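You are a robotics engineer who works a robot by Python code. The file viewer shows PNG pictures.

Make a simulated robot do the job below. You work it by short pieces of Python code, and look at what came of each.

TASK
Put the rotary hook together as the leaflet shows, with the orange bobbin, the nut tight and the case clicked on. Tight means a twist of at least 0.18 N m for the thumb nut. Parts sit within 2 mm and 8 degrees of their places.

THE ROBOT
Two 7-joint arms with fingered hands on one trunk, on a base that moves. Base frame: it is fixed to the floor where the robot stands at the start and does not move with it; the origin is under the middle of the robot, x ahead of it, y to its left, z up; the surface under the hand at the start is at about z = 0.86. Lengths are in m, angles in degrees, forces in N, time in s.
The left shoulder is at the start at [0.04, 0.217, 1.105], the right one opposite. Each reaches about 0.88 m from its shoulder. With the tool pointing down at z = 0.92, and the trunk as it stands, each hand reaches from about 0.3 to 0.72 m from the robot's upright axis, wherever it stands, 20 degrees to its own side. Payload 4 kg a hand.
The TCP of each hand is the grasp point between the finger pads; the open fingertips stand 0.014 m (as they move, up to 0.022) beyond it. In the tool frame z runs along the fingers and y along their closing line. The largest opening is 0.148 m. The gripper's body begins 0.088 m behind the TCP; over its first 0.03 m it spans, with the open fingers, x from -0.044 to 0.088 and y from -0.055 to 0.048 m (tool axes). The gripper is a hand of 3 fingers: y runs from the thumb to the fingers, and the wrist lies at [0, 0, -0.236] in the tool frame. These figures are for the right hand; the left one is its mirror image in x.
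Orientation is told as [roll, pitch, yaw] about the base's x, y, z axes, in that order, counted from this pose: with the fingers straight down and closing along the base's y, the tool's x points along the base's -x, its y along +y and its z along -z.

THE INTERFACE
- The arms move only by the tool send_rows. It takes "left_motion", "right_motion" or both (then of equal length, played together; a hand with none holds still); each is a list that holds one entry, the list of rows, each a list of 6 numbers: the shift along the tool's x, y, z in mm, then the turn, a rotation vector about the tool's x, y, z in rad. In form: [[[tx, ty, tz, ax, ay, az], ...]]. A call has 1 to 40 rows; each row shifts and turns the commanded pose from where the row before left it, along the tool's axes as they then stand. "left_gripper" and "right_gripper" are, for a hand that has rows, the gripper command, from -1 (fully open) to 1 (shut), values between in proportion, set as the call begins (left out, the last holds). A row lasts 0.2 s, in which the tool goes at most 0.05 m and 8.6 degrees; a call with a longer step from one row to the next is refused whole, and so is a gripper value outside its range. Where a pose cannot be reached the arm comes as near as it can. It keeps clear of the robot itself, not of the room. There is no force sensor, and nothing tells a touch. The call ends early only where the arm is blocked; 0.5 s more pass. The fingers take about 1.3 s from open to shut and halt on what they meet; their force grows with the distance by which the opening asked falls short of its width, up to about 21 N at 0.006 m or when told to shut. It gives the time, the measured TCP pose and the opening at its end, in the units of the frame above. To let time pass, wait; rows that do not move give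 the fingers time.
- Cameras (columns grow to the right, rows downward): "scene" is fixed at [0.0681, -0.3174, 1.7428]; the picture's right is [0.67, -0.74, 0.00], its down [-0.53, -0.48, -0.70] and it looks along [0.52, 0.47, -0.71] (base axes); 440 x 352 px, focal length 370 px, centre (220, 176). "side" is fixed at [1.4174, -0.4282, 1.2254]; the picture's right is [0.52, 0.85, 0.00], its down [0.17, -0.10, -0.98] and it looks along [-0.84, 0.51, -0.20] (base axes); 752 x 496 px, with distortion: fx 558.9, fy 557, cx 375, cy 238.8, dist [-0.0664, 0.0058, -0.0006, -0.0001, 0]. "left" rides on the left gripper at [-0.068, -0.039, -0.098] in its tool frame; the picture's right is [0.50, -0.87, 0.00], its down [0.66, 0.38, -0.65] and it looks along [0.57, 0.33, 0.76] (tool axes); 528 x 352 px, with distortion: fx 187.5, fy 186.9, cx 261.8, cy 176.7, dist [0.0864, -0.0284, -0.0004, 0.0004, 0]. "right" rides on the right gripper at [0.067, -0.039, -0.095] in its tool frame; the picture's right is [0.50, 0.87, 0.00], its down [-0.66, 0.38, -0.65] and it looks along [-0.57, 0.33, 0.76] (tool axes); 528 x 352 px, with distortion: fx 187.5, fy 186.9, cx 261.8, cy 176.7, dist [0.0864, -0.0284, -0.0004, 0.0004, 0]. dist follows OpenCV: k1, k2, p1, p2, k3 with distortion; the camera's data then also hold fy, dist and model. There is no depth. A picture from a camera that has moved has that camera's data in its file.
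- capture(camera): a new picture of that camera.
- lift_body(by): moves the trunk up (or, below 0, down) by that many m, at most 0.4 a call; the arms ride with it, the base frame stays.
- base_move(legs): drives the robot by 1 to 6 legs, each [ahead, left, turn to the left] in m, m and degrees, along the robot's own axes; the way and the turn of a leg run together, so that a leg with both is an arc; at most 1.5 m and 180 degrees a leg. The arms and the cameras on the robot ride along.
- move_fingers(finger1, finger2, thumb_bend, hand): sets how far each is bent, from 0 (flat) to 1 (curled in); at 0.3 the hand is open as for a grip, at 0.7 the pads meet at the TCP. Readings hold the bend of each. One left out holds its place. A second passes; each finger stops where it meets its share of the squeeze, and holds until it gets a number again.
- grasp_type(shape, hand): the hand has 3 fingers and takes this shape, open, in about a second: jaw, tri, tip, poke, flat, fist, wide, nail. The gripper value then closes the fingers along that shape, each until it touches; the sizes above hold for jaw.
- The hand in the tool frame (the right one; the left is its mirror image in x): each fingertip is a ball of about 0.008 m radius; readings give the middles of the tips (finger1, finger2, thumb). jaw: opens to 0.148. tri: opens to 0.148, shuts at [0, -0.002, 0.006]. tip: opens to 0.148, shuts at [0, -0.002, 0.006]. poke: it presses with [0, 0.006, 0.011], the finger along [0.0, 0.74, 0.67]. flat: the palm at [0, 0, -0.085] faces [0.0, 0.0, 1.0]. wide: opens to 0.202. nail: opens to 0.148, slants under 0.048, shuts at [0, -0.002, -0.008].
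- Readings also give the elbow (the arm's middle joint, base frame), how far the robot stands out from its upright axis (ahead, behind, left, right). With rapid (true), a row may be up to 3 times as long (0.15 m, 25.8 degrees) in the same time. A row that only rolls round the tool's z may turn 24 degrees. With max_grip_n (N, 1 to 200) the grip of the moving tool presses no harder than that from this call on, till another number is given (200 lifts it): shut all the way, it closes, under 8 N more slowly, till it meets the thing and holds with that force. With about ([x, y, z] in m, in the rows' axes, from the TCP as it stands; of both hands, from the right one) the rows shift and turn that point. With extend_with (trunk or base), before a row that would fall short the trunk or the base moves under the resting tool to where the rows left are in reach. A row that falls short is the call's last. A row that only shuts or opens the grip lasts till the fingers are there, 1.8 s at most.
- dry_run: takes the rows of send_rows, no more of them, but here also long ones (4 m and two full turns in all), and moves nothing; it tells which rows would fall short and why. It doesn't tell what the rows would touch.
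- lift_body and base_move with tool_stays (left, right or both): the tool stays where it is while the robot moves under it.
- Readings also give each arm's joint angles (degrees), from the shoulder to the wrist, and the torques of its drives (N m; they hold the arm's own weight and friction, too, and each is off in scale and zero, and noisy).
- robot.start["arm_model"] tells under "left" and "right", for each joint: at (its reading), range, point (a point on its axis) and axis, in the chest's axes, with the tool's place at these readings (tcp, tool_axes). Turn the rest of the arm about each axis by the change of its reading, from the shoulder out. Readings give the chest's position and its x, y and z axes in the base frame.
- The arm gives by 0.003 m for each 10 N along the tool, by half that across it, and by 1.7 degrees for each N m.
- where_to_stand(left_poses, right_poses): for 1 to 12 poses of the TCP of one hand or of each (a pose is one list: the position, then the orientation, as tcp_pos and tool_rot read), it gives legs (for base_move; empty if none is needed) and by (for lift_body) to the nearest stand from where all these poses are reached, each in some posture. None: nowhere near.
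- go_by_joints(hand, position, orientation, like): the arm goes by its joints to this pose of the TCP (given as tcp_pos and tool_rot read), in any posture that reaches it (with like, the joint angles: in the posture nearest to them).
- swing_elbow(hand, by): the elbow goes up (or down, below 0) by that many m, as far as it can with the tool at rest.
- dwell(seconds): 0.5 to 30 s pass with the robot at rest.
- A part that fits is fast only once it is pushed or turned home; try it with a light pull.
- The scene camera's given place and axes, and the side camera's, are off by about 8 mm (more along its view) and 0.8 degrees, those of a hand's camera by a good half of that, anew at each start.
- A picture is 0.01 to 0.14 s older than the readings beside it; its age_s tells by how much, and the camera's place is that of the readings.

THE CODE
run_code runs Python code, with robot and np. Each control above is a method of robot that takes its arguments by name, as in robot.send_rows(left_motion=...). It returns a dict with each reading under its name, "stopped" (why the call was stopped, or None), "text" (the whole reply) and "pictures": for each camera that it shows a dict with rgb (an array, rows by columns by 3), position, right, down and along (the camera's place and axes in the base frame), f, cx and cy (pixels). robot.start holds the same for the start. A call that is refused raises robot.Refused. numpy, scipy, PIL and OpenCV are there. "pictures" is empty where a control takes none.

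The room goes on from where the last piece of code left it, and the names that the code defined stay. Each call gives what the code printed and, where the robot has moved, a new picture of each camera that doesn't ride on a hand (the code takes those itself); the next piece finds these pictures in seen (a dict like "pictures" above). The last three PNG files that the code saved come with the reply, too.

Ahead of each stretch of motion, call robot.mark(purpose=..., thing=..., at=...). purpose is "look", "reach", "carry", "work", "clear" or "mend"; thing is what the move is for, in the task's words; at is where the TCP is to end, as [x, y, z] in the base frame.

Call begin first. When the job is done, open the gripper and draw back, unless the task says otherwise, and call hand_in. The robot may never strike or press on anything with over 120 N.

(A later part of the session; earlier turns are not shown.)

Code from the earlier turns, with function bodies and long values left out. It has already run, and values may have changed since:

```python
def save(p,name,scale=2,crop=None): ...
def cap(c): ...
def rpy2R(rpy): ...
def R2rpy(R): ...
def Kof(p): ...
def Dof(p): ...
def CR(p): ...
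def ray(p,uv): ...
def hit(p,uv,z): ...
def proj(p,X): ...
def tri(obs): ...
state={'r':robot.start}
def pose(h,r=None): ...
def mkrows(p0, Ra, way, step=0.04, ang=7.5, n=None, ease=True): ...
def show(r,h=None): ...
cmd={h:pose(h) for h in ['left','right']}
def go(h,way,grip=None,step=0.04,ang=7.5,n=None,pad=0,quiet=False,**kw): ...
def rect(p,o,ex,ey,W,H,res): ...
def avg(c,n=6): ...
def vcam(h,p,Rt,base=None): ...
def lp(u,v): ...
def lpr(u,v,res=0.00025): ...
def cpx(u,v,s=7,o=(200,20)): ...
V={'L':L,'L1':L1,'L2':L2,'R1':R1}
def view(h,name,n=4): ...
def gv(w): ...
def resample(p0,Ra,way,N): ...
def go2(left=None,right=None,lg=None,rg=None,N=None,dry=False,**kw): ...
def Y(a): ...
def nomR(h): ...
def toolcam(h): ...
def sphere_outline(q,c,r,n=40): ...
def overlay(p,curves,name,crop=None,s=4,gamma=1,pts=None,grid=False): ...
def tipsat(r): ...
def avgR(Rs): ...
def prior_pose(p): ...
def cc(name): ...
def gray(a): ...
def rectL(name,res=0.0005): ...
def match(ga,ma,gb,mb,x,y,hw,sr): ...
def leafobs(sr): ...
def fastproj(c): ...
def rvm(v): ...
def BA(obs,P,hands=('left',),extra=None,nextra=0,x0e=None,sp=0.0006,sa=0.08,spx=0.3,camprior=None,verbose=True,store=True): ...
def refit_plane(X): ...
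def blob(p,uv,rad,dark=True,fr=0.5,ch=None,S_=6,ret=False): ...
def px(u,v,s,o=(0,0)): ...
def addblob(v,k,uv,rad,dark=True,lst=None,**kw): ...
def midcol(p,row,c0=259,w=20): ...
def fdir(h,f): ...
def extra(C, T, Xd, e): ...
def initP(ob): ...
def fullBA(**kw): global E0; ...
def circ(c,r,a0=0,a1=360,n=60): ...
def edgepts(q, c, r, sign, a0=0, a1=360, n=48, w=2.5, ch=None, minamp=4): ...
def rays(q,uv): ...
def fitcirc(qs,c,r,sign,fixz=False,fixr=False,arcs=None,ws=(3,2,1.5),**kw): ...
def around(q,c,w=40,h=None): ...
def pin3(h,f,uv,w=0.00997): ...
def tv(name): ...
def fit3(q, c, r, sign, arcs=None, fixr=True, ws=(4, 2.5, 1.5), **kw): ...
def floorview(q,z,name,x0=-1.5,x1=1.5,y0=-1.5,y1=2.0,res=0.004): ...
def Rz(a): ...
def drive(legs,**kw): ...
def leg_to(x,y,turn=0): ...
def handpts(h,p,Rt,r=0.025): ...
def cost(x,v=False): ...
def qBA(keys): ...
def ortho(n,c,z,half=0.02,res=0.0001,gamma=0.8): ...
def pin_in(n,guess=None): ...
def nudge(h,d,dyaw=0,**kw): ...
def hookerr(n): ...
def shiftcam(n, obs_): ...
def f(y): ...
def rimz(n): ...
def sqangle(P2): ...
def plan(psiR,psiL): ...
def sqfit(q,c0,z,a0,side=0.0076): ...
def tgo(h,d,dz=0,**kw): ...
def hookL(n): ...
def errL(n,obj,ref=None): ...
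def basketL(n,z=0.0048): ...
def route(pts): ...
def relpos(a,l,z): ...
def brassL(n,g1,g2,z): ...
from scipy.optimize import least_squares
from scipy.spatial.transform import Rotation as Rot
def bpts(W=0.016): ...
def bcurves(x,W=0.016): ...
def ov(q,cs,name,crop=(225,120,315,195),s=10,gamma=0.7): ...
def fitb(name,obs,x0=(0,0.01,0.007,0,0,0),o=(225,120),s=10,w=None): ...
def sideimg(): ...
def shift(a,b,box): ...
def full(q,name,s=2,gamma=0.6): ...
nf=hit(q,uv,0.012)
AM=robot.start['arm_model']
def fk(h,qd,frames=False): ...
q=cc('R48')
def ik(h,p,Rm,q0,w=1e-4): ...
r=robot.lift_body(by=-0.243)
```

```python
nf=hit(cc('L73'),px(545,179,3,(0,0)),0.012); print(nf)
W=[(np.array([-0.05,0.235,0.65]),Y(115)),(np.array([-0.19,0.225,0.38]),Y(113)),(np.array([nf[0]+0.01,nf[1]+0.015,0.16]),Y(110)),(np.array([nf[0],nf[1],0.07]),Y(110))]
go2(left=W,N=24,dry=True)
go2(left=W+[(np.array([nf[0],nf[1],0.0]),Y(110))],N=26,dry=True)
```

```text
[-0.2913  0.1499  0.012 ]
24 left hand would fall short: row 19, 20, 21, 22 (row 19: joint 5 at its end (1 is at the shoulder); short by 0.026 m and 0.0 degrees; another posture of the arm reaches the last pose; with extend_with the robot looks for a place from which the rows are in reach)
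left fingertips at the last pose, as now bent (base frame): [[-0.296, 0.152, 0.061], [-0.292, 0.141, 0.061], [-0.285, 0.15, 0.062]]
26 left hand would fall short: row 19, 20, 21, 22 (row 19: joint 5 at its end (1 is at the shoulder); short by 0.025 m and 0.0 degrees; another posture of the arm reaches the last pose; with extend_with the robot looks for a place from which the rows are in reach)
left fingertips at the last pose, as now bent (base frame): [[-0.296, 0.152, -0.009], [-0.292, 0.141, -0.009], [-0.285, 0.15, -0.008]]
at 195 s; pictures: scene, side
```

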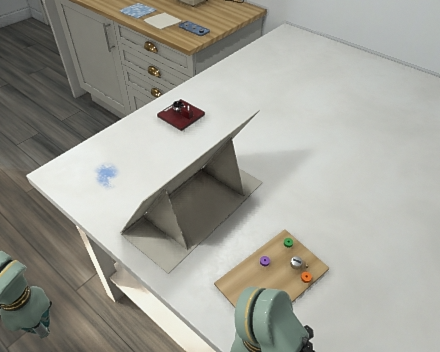

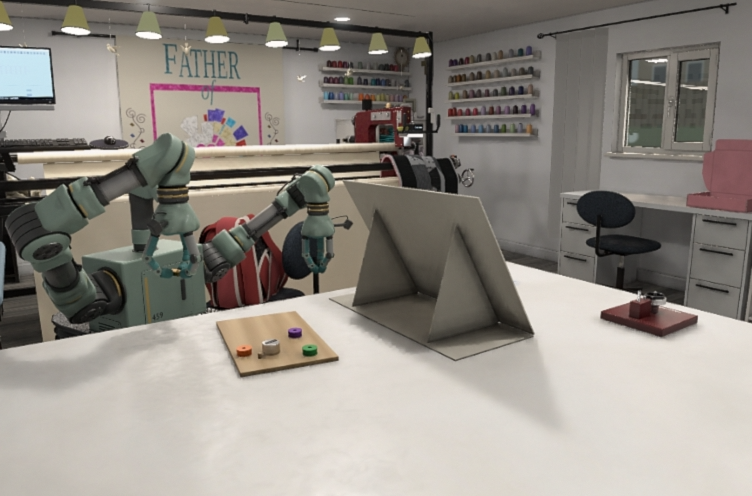

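```python
cands={
'a':[([-0.02,0.22,0.62],115),([-0.10,0.19,0.33],113),([-0.19,0.165,0.11],110),([nf[0],nf[1],0.07],110)],
'b':[([-0.10,0.27,0.62],115),([-0.24,0.27,0.33],113),([-0.28,0.21,0.12],110),([nf[0],nf[1],0.07],110)],
'c':[([-0.02,0.22,0.62],115),([-0.10,0.22,0.33],113),([-0.21,0.21,0.11],110),([nf[0],nf[1],0.06],110)],
}
for k,w in cands.items():
    print(k); go2(left=[(np.array(p),Y(y)) for p,y in w],N=24,dry=True)
```

```text
a
24 left hand would fall short: row 23, 24 (row 23: joint 5 at its end (1 is at the shoulder); short by 0.031 m and 0.0 degrees; another posture of the arm reaches the last pose; with extend_with the robot looks for a place from which the rows are in reach)
left fingertips at the last pose, as now bent (base frame): [[-0.296, 0.152, 0.062], [-0.292, 0.141, 0.062], [-0.285, 0.15, 0.063]]
b
24 left hand would fall short: row 24 (row 24: joint 5 at its end (1 is at the shoulder); short by 0.006 m and 0.0 degrees; another posture of the arm reaches the last pose; with extend_with the robot looks for a place from which the rows are in reach)
left fingertips at the last pose, as now bent (base frame): [[-0.296, 0.152, 0.061], [-0.292, 0.141, 0.061], [-0.285, 0.15, 0.062]]
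c
24 every row is in reach
left fingertips at the last pose, as now bent (base frame): [[-0.296, 0.152, 0.051], [-0.292, 0.141, 0.051], [-0.285, 0.15, 0.052]]
at 195 s; pictures: scene, side
```

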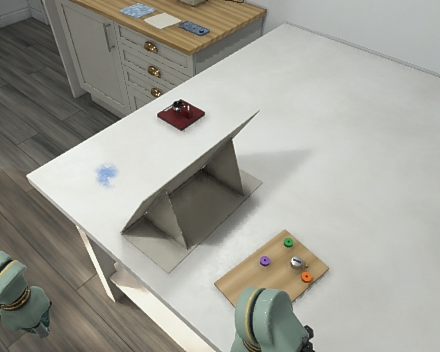

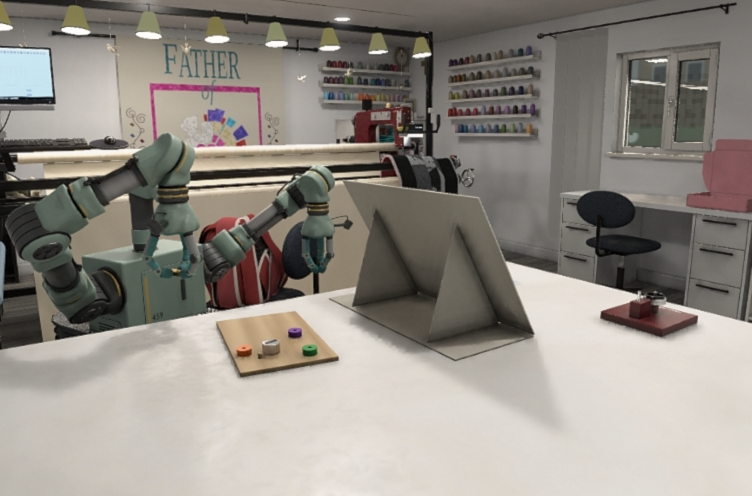

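```python
r=robot.grasp_type(shape='nail',hand='left'); state['r']=r
go2(left=[(np.array(p),Y(y)) for p,y in cands['c']],N=24,lg=gv(0.042))
r=state['r']; print(r['left_fingertips'],r['right_fingertips'],r['trunk travel left (down, up)'])
view('left','L74'); full(V['L74'],'a.png',2); 
q=cc('L74'); u=proj(q,nf[None])[0]; print(u)
save(q,'b.png',10,(int(u[0])-40,int(u[1])-35,int(u[0])+40,int(u[1])+35)); print(int(u[0])-40,int(u[1])-35)
```

```text
left [-0.2899, 0.1471, 0.0581] [-0.1, 0.3, 110.3] w 0.0416 j [-9.2, 41.3, -56.9, 69.6, -164.1, 36.2, 24.2] el [-0.4144, 0.1657, 0.5485]
right [0.2884, -0.2146, 0.9459] [0.2, 0.1, 115.6] w 0.0207 j [135.6, 38.1, -95.9, 84.5, -119.2, 153.1, -7.7] el [0.2304, -0.4564, 1.052]
t 202.8 stopped None base [-0.2011, -0.2209, 30.1] chest [-0.2007, -0.2194, 0.8344]
[[-0.025, 0.014, -0.0076], [0.0246, 0.0141, -0.008], [-0.0002, -0.0293, -0.008]] [[0.0163, 0.0086, -0.0089], [-0.015, 0.0081, -0.0089], [0.0002, -0.0182, -0.0085]] [-0.005, 0.5]
L74 cam in tool [-0.0688 -0.0413 -0.0969] tcp-cmd [ 0.0014 -0.0028 -0.0019]
[254.7607 130.4677]
214 95
at 203 s; pictures: scene, side, a.png, b.png
```

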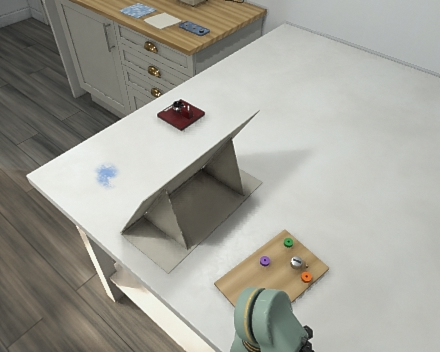

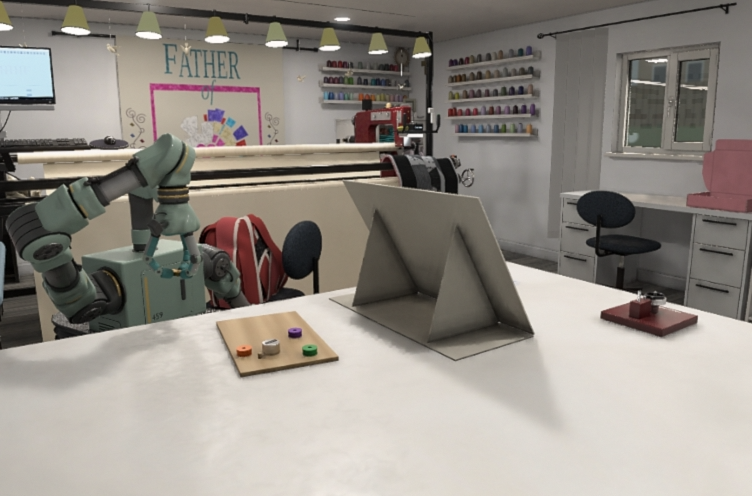

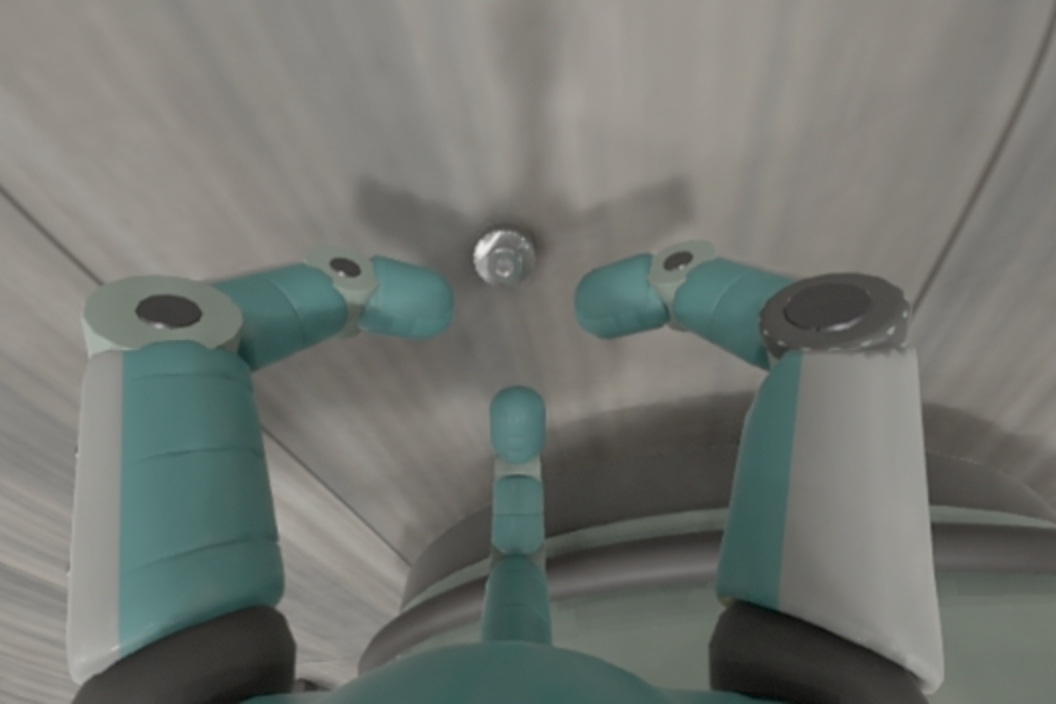

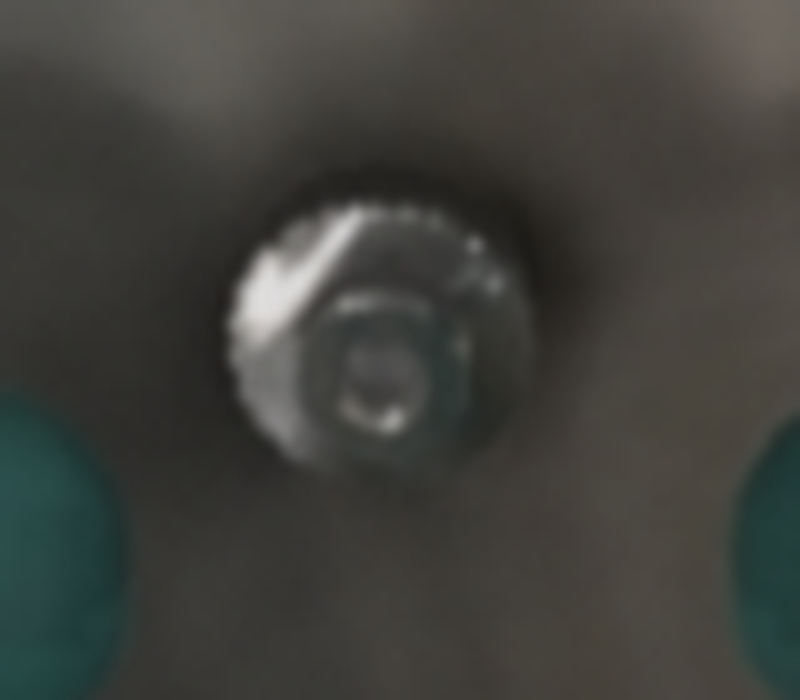

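```python
q=cc('L74')
a=hit(q,px(382,345,10,(214,95)),0.0095); b=hit(q,px(380,380,10,(214,95)),0.0155); print(a,b)
at=hit(tv('L74'),px(382,345,10,(214,95)),0.0581-0.0095); print(at*1000)
nf=(a+b)/2
W=[(np.array([nf[0],nf[1],0.035]),Y(110)),(np.array([nf[0],nf[1],0.008]),Y(110))]
go('left',W,step=0.012,pad=1)
r=state['r']; print(r['left_fingertips'],r['left_joint torques'])
view('left','L75'); q=tv('L75')
zt=r['left_tcp_pos'][2]
ov(q,[circ(np.array([0,0,zt-0.0095]),0.013),circ(np.array([0,0,zt]),0.013),circ(np.array([0,0,zt-0.0155]),0.007)],'a.png',crop=(210,125,310,215),s=9)
```

```text
[-0.2939  0.1504  0.0095] [-0.2938  0.1503  0.0155]
[-3.909  4.047 48.6  ]
left [-0.2917, 0.1479, 0.0057] [-0.1, 0.3, 110.3] w 0.0416 j [-3.6, 32.1, -61.4, 46.7, -149.3, 22.6, 15.4] el [-0.3655, 0.1314, 0.511]
t 205.3 stopped None base [-0.2011, -0.2209, 30.1] chest [-0.2006, -0.2194, 0.8344]
[[-0.025, 0.014, -0.0076], [0.0246, 0.0141, -0.008], [-0.0002, -0.0293, -0.008]] [0.7, 9.74, 1.13, 0.8, 0.03, -0.05, -0.08]
L75 cam in tool [-0.0682 -0.0386 -0.0969] tcp-cmd [ 0.0022 -0.0024 -0.0023]
at 205 s; pictures: scene, side, a.png
```

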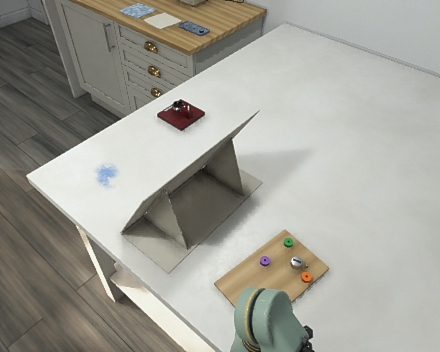

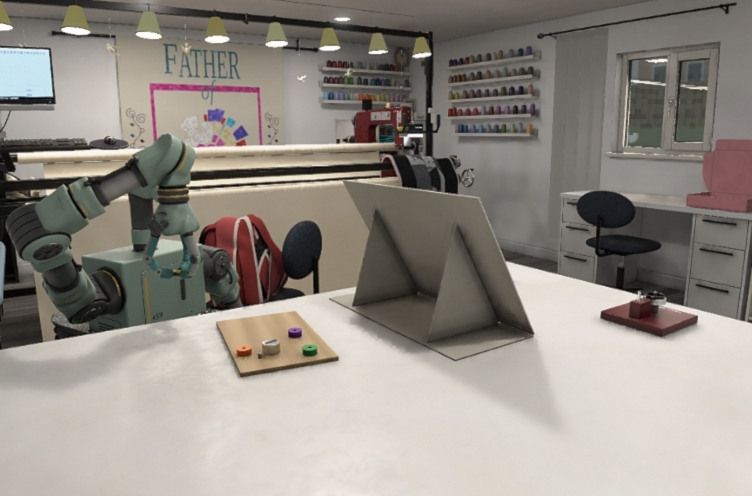

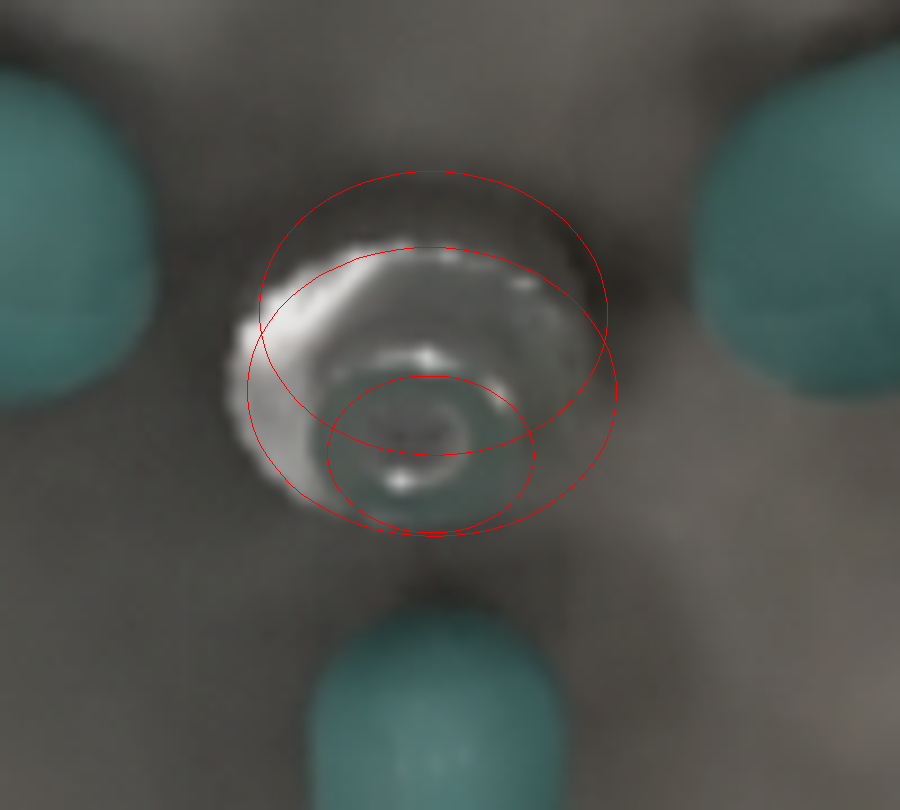

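```python
R=cmd['left'][1]
p=cmd['left'][0]+R@np.array([-0.0006,0.0011,0]); p[2]=0.0012
go('left',[(p,R)],step=0.004,pad=1)
r=state['r']; zt=r['left_tcp_pos'][2]; print(r['left_fingertips'],r['left_joint torques'])
view('left','L76')
nutc=lambda zt,x=0,y=0:[circ(np.array([x,y,zt-0.0095]),0.013),circ(np.array([x,y,zt]),0.013),circ(np.array([x,y,zt-0.0145]),0.007)]
ov(tv('L76'),nutc(zt),'a.png',crop=(210,125,310,215),s=9)
tgo('left',[0,0,0],grip=1,max_grip_n=5)
r=state['r']; print(r['left_fingertips'],r['left_bend'],r['right_fingertips'])
view('left','L77'); ov(tv('L77'),nutc(zt),'b.png',crop=(210,125,310,215),s=9)
```

```text
left [-0.2951, 0.1488, -0.0009] [-0.1, 0.3, 110.3] w 0.0415 j [-2.5, 30.8, -62.9, 42.8, -145.1, 20.1, 13.0] el [-0.3569, 0.1277, 0.5073]
t 206.4 stopped None base [-0.2011, -0.2209, 30.1] chest [-0.2005, -0.2195, 0.8344]
[[-0.025, 0.014, -0.0076], [0.0246, 0.0141, -0.008], [-0.0002, -0.0293, -0.008]] [2.14, 8.19, 1.13, 0.92, -0.13, -0.06, 0.04]
L76 cam in tool [-0.0689 -0.0402 -0.0979] tcp-cmd [-0.     -0.0017 -0.0021]
left [-0.2943, 0.1481, -0.0004] [-0.2, 0.3, 110.3] w 0.028 j [-2.5, 30.7, -62.9, 42.7, -145.0, 20.0, 13.0] el [-0.3582, 0.129, 0.5096]
t 207.2 stopped None base [-0.2011, -0.2209, 30.1] chest [-0.2005, -0.2195, 0.8344]
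[[-0.0181, 0.0112, -0.0079], [0.0178, 0.0105, -0.0082], [-0.0003, -0.0211, -0.0083]] [0.68, 0.68, 0.57] [[0.0163, 0.0086, -0.0089], [-0.015, 0.0081, -0.0089], [-0.0006, -0.0166, -0.0086]]
L77 cam in tool [-0.0696 -0.0411 -0.0983] tcp-cmd [ 0.0008 -0.0024 -0.0016]
at 207 s; pictures: scene, side, a.png, b.png
```

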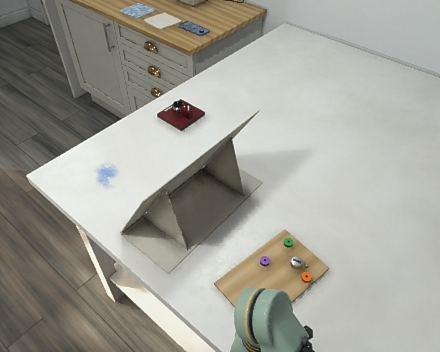

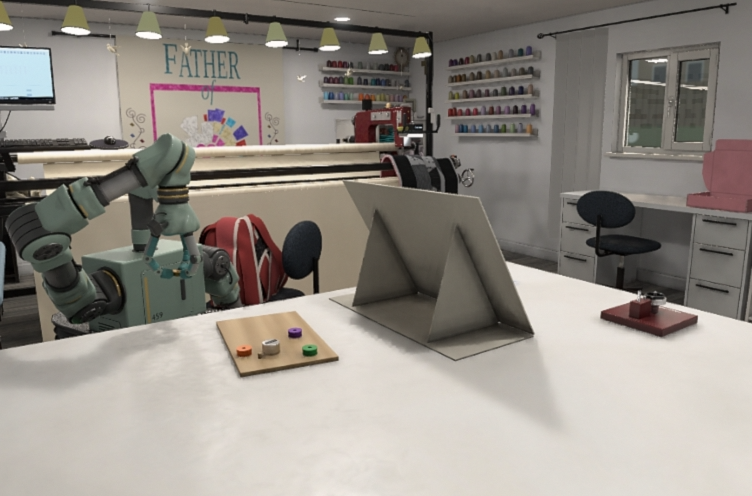

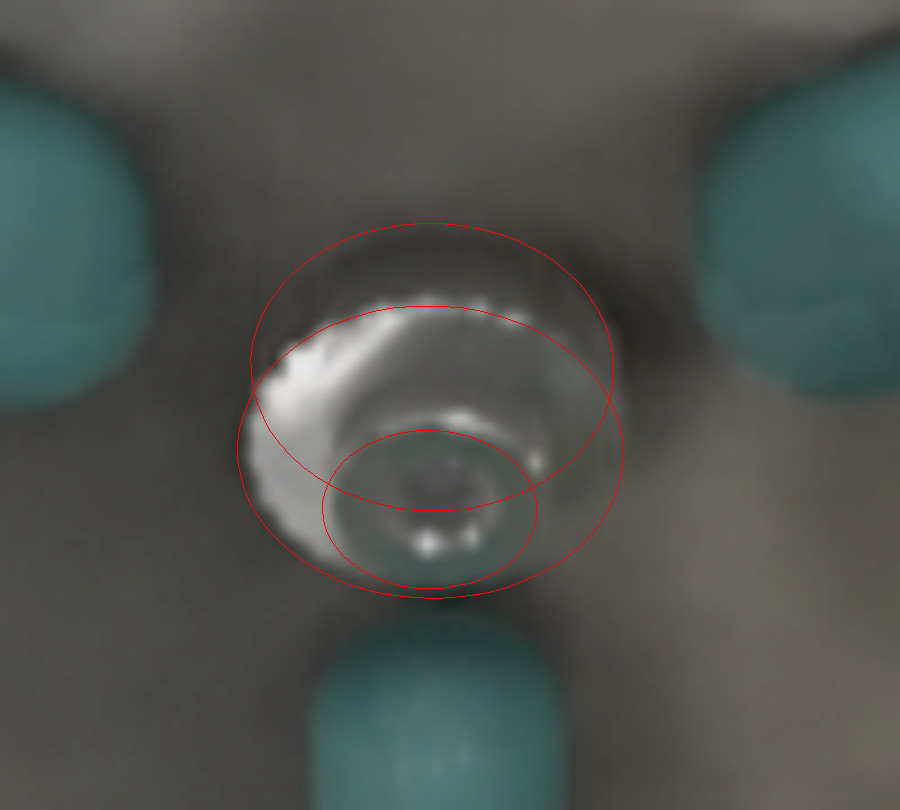

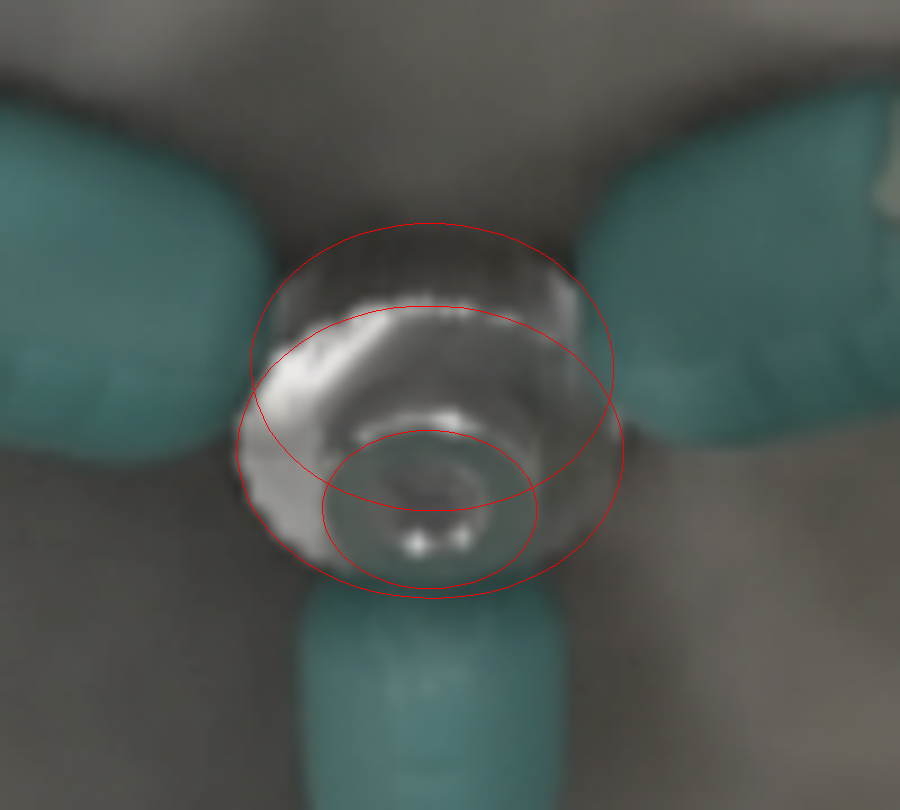

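```python
nudge('left',[0,0,0.04],step=0.008)
r=state['r']; print(r['left_fingertips'],r['left_bend'])
view('left','L78'); ov(tv('L78'),nutc(-0.0009),'b.png',crop=(210,125,310,215),s=9)
Wb=[(np.array([-0.21,0.21,0.11]),Y(110)),(np.array([-0.10,0.22,0.33]),Y(113)),(np.array([-0.02,0.22,0.62]),Y(115)),(np.array([0.044,0.209,0.859]),Y(115))]
go2(left=Wb,N=26,dry=True)
```

```text
left [-0.2929, 0.1491, 0.0392] [-0.1, 0.3, 110.3] w 0.0233 j [-8.3, 38.3, -56.8, 62.4, -160.5, 31.9, 21.2] el [-0.4004, 0.151, 0.5328]
t 208.8 stopped None base [-0.2011, -0.2209, 30.1] chest [-0.2007, -0.2194, 0.8344]
[[-0.0154, 0.0094, -0.0093], [0.016, 0.009, -0.0087], [-0.0005, -0.019, -0.0086]] [0.7, 0.7, 0.57]
L78 cam in tool [-0.0683 -0.0395 -0.0972] tcp-cmd [ 0.0022 -0.0014 -0.002 ]
26 every row is in reach
left fingertips at the last pose, as now bent (base frame): [[0.028, 0.221, 0.867], [0.042, 0.192, 0.867], [0.06, 0.219, 0.867]]
at 209 s; pictures: scene, side, b.png
```

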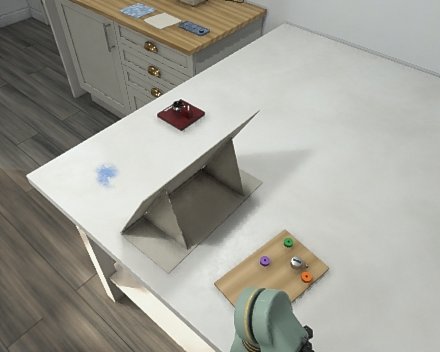

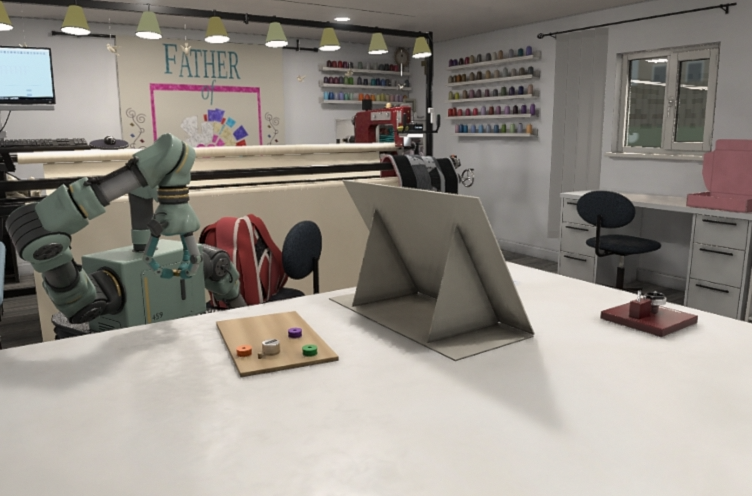

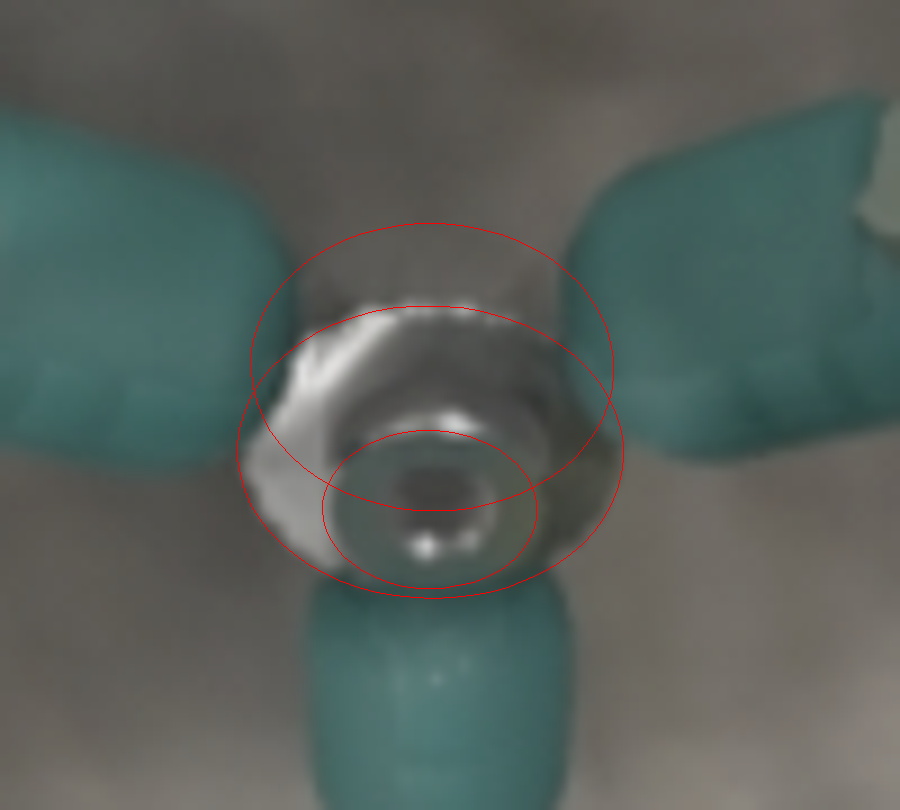

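```python
r=robot.dwell(seconds=4); state['r']=r
print(r['left_fingertips'],r['left_bend'],r['right_fingertips'])
view('left','L79'); ov(tv('L79'),nutc(-0.0009),'b.png',crop=(210,125,310,215),s=9)
A=np.float32(V['L78']['rgb']);B=np.float32(V['L79']['rgb'])
print('nut',shift(A,B,(238,160,278,188)),'finger',shift(A,B,(212,140,240,180)))
view('right','R49'); ov(tv('R49'),bcurves(np.array([-0.0003,0.009,-0.0093,0,0,0])),'a.png',crop=(220,125,320,210),s=9)
```

```text
[[-0.0154, 0.0094, -0.0093], [0.016, 0.009, -0.0087], [-0.0005, -0.019, -0.0086]] [0.7, 0.7, 0.57] [[0.0163, 0.0086, -0.0089], [-0.0152, 0.0079, -0.0095], [0.0004, -0.0175, -0.0095]]
L79 cam in tool [-0.0683 -0.0395 -0.0971] tcp-cmd [ 0.002  -0.0013 -0.0021]
nut [ 0.01 -0.  ] finger [ 0.   -0.01]
R49 cam in tool [ 0.0677 -0.0369 -0.0957] tcp-cmd [-0.0014  0.0004 -0.0016]
at 213 s; pictures: scene, side, b.png, a.png
```

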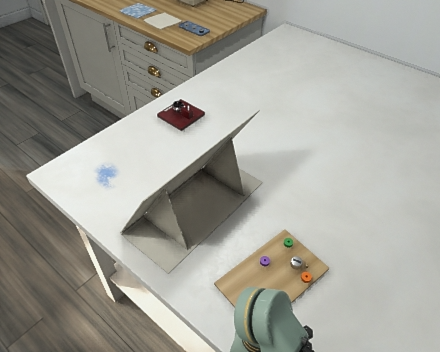

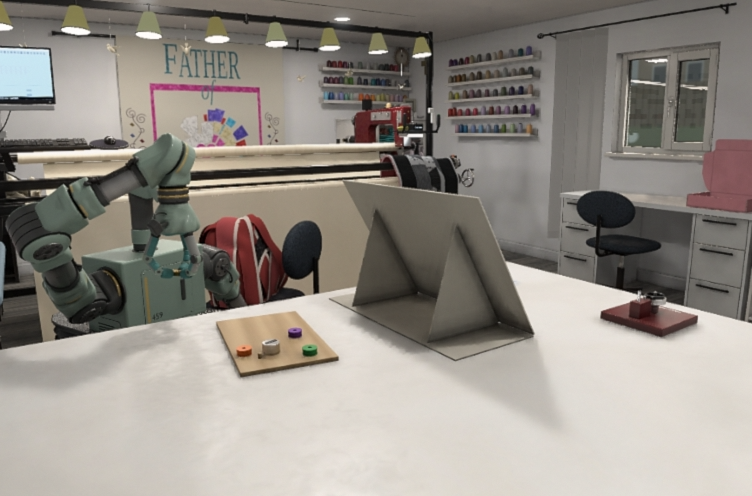

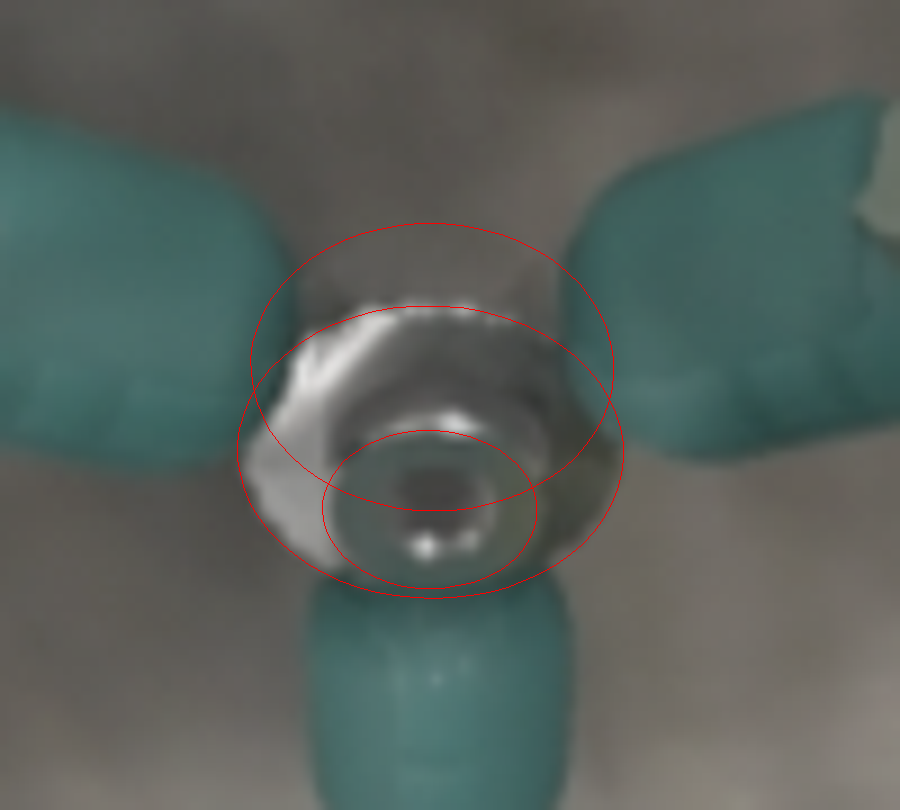

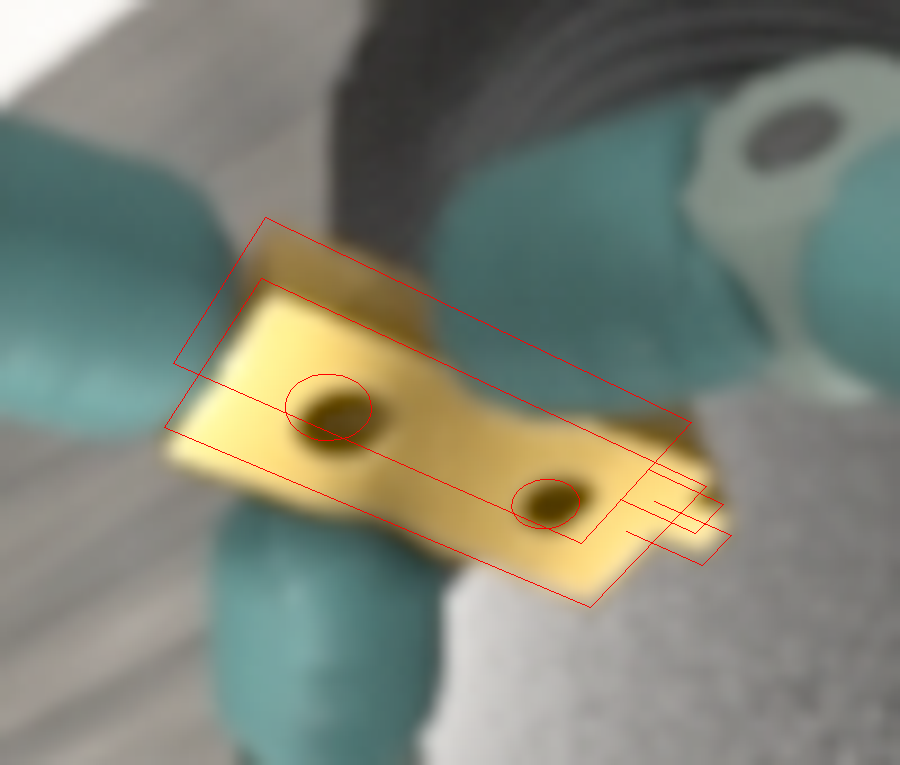

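```python
robot.mark(purpose='mend',thing='thumb nut',at=[0.044,0.209,1.19])
go2(left=Wb,N=26)
r=robot.lift_body(by=0.332); state['r']=r
print(r['stopped'],r['right_tcp_pos'],r['right_elbow'],r['left_tcp_pos'],r['left_elbow'],r['trunk travel left (down, up)'],r['chest position'])
for h in ('left','right'):
    cmd[h]=(cmd[h][0]+[0,0,0.332],cmd[h][1]); print(h,cmd[h][0])
print(r['left_fingertips'],r['right_fingertips'])
view('left','L80'); ov(tv('L80'),nutc(-0.0009),'b.png',crop=(210,125,310,215),s=9)
view('right','R50'); ov(tv('R50'),bcurves(np.array([-0.0003,0.009,-0.0093,0,0,0])),'a.png',crop=(220,125,320,210),s=9)
```

```text
left [0.0446, 0.211, 0.8578] [0.0, 0.4, 115.0] w 0.0226 j [120.7, 45.8, -84.7, 99.4, -121.7, 146.4, -3.7] el [-0.1935, 0.313, 0.976]
right [0.2886, -0.2149, 0.946] [0.2, 0.1, 115.6] w 0.0205 j [136.0, 38.0, -96.2, 84.4, -119.2, 153.5, -8.0] el [0.2307, -0.4543, 1.0487]
t 218.6 stopped None base [-0.2011, -0.2209, 30.1] chest [-0.1992, -0.2188, 0.8345]
None [0.289, -0.2138, 1.2775] [0.2278, -0.4581, 1.3828] [0.045, 0.211, 1.1873] [-0.194, 0.3119, 1.3109] [-0.337, 0.168] [-0.198, -0.2187, 1.1652]
left [0.044 0.209 1.191]
right [ 0.2898 -0.2151  1.2796]
[[-0.0161, 0.0073, -0.0084], [0.016, 0.009, -0.0087], [-0.0002, -0.0202, -0.0076]] [[0.0163, 0.0086, -0.0089], [-0.0148, 0.0065, -0.0088], [0.0001, -0.0171, -0.0086]]
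L80 cam in tool [-0.0686 -0.0392 -0.0981] tcp-cmd [ 0.001   0.002  -0.0037]
R50 cam in tool [ 0.0691 -0.0366 -0.0962] tcp-cmd [-0.0008  0.0013 -0.0021]
at 223 s; pictures: scene, side, b.png, a.png
```

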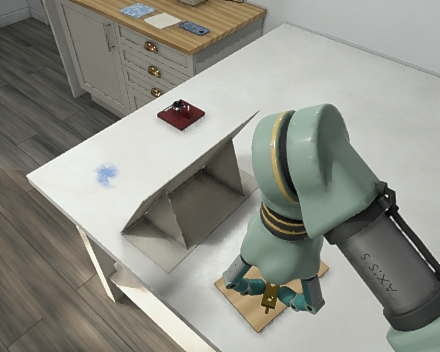

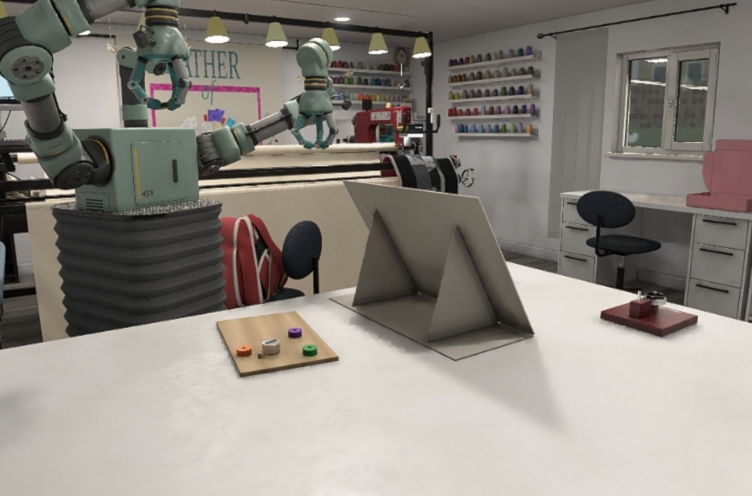

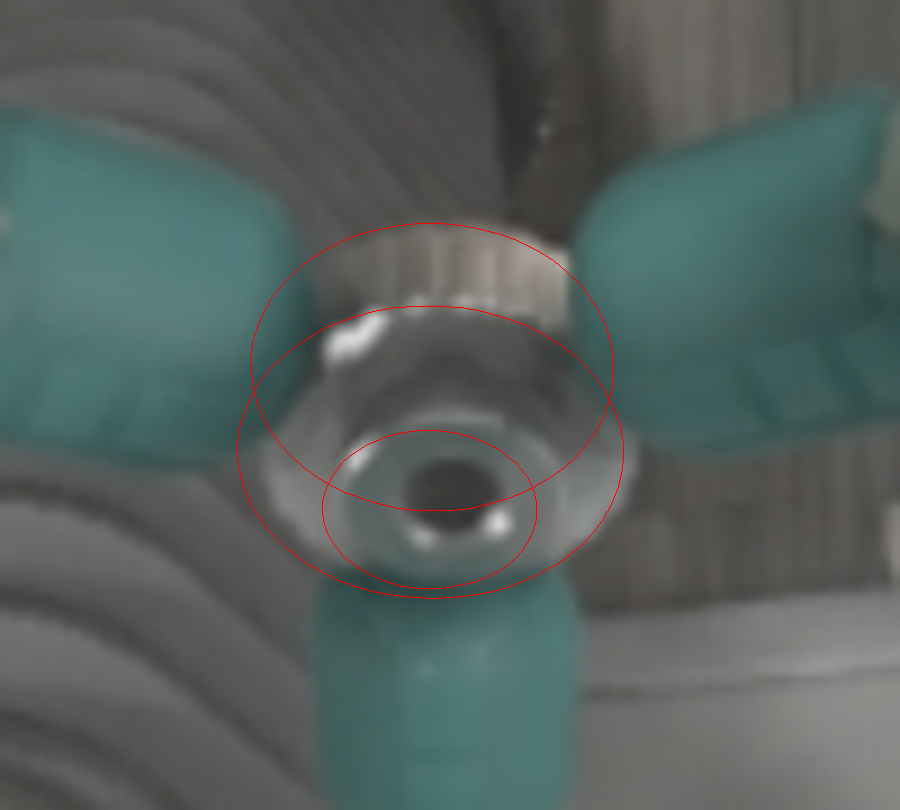

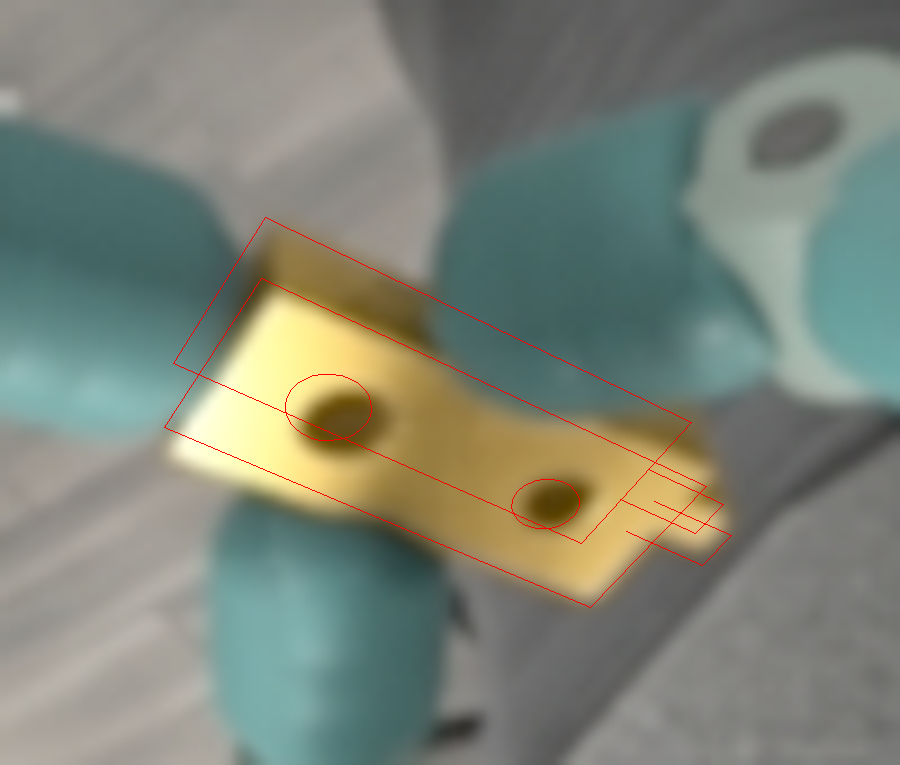

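```python
robot.mark(purpose='carry',thing='brass finger',at=[0.813,0.514,0.91])
drive(route([(-0.10,0.69,0),(0.125,1.025,-69.2),(0.63,1.05,-69.2)]))
r=state['r']
print(r['left_fingertips'],r['right_fingertips'])
print(cmd['left'][0],R2rpy(cmd['left'][1]),cmd['right'][0],R2rpy(cmd['right'][1]))
view('left','L81'); ov(tv('L81'),nutc(-0.0009),'b.png',crop=(210,125,310,215),s=9)
view('right','R51'); ov(tv('R51'),bcurves(np.array([-0.0003,0.009,-0.0093,0,0,0])),'a.png',crop=(220,125,320,210),s=9)
full(V['R51'],'c.png',3,0.9)
```

```text
left [0.1295, 0.5577, 1.1888] [0.1, 0.3, 101.3] w 0.0232 j [121.1, 45.9, -85.4, 99.7, -120.6, 145.3, -2.8] el [-0.0799, 0.7127, 1.3111]
right [0.2624, 0.0857, 1.2773] [0.2, 0.1, 101.8] w 0.0204 j [136.1, 38.2, -96.2, 84.7, -118.9, 153.3, -7.7] el [0.1453, -0.133, 1.3828]
t 230.5 stopped stopped in leg 1: the robot was blocked (the scanner: something stands in the base's way); the commanded pose is now the measured one base [-0.2168, 0.1957, 16.1] chest [-0.2095, 0.1992, 1.1639]
time: 230.5
left_tcp_pos: [0.1295, 0.5577, 1.1888]
left_tool_rot: [0.1, 0.3, 101.3]
left_grip_width: 0.0232
left_shape: nail
left_bend: [0.7, 0.7, 0.57]
left_fingertips: [[-0.0157, 0.0084, -0.0087], [0.016, 0.009, -0.0087], [0.0004, -0.0199, -0.0095]]
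left_joint angles: [121.1, 45.9, -85.4, 99.7, -120.6, 145.3, -2.8]
left_joint torques: [20.62, -4.4, 4.91, -3.07, 0.01, -0.02, -0.03]
left_elbow: [-0.0799, 0.7127, 1.3111]
right_tcp_pos: [0.2624, 0.0857, 1.2773]
right_tool_rot: [0.2, 0.1, 101.8]
right_grip_width: 0.0204
right_shape: nail
right_bend: [0.71, 0.71, 0.58]
right_fingertips: [[0.0156, 0.0089, -0.0093], [-0.0154, 0.0078, -0.0095], [0.0001, -0.0171, -0.0086]]
right_joint angles: [136.1, 38.2, -96.2, 84.7, -118.9, 153.3, -7.7]
right_joint torques: [12.51, -3.38, 3.78, -3.34, 0.02, 0.2, 0.06]
right_elbow: [0.1453, -0.133, 1.3828]
trunk travel left (down, up): [-0.336, 0.17]
robot x, y, heading: [-0.2168, 0.1957, 16.1]
stands out: [0.502, 0.276, 0.528, 0.49]
chest position: [-0.2095, 0.1992, 1.1639]
chest axes: [[0.9607, 0.2775, -0.0042], [-0.2775, 0.9607, -0.0002], [0.0039, 0.0013, 1.0]]
stopped in leg 1: the robot was blocked (the scanner: something stands in the base's way); the commanded pose is now the measured one
[[-0.0157, 0.0084, -0.0087], [0.016, 0.009, -0.0087], [0.0004, -0.0199, -0.0095]] [[0.0156, 0.0089, -0.0093], [-0.0154, 0.0078, -0.0095], [0.0001, -0.0171, -0.0086]]
[0.1295 0.5577 1.1888] [  0.1   0.3 101.3] [0.2624 0.0857 1.2773] [  0.2   0.1 101.8]
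L81 cam in tool [-0.0697 -0.04   -0.0972] tcp-cmd [0. 0. 0.]
R51 cam in tool [ 0.0678 -0.0384 -0.0972] tcp-cmd [0. 0. 0.]
at 231 s; pictures: scene, side, b.png, a.png, c.png
```

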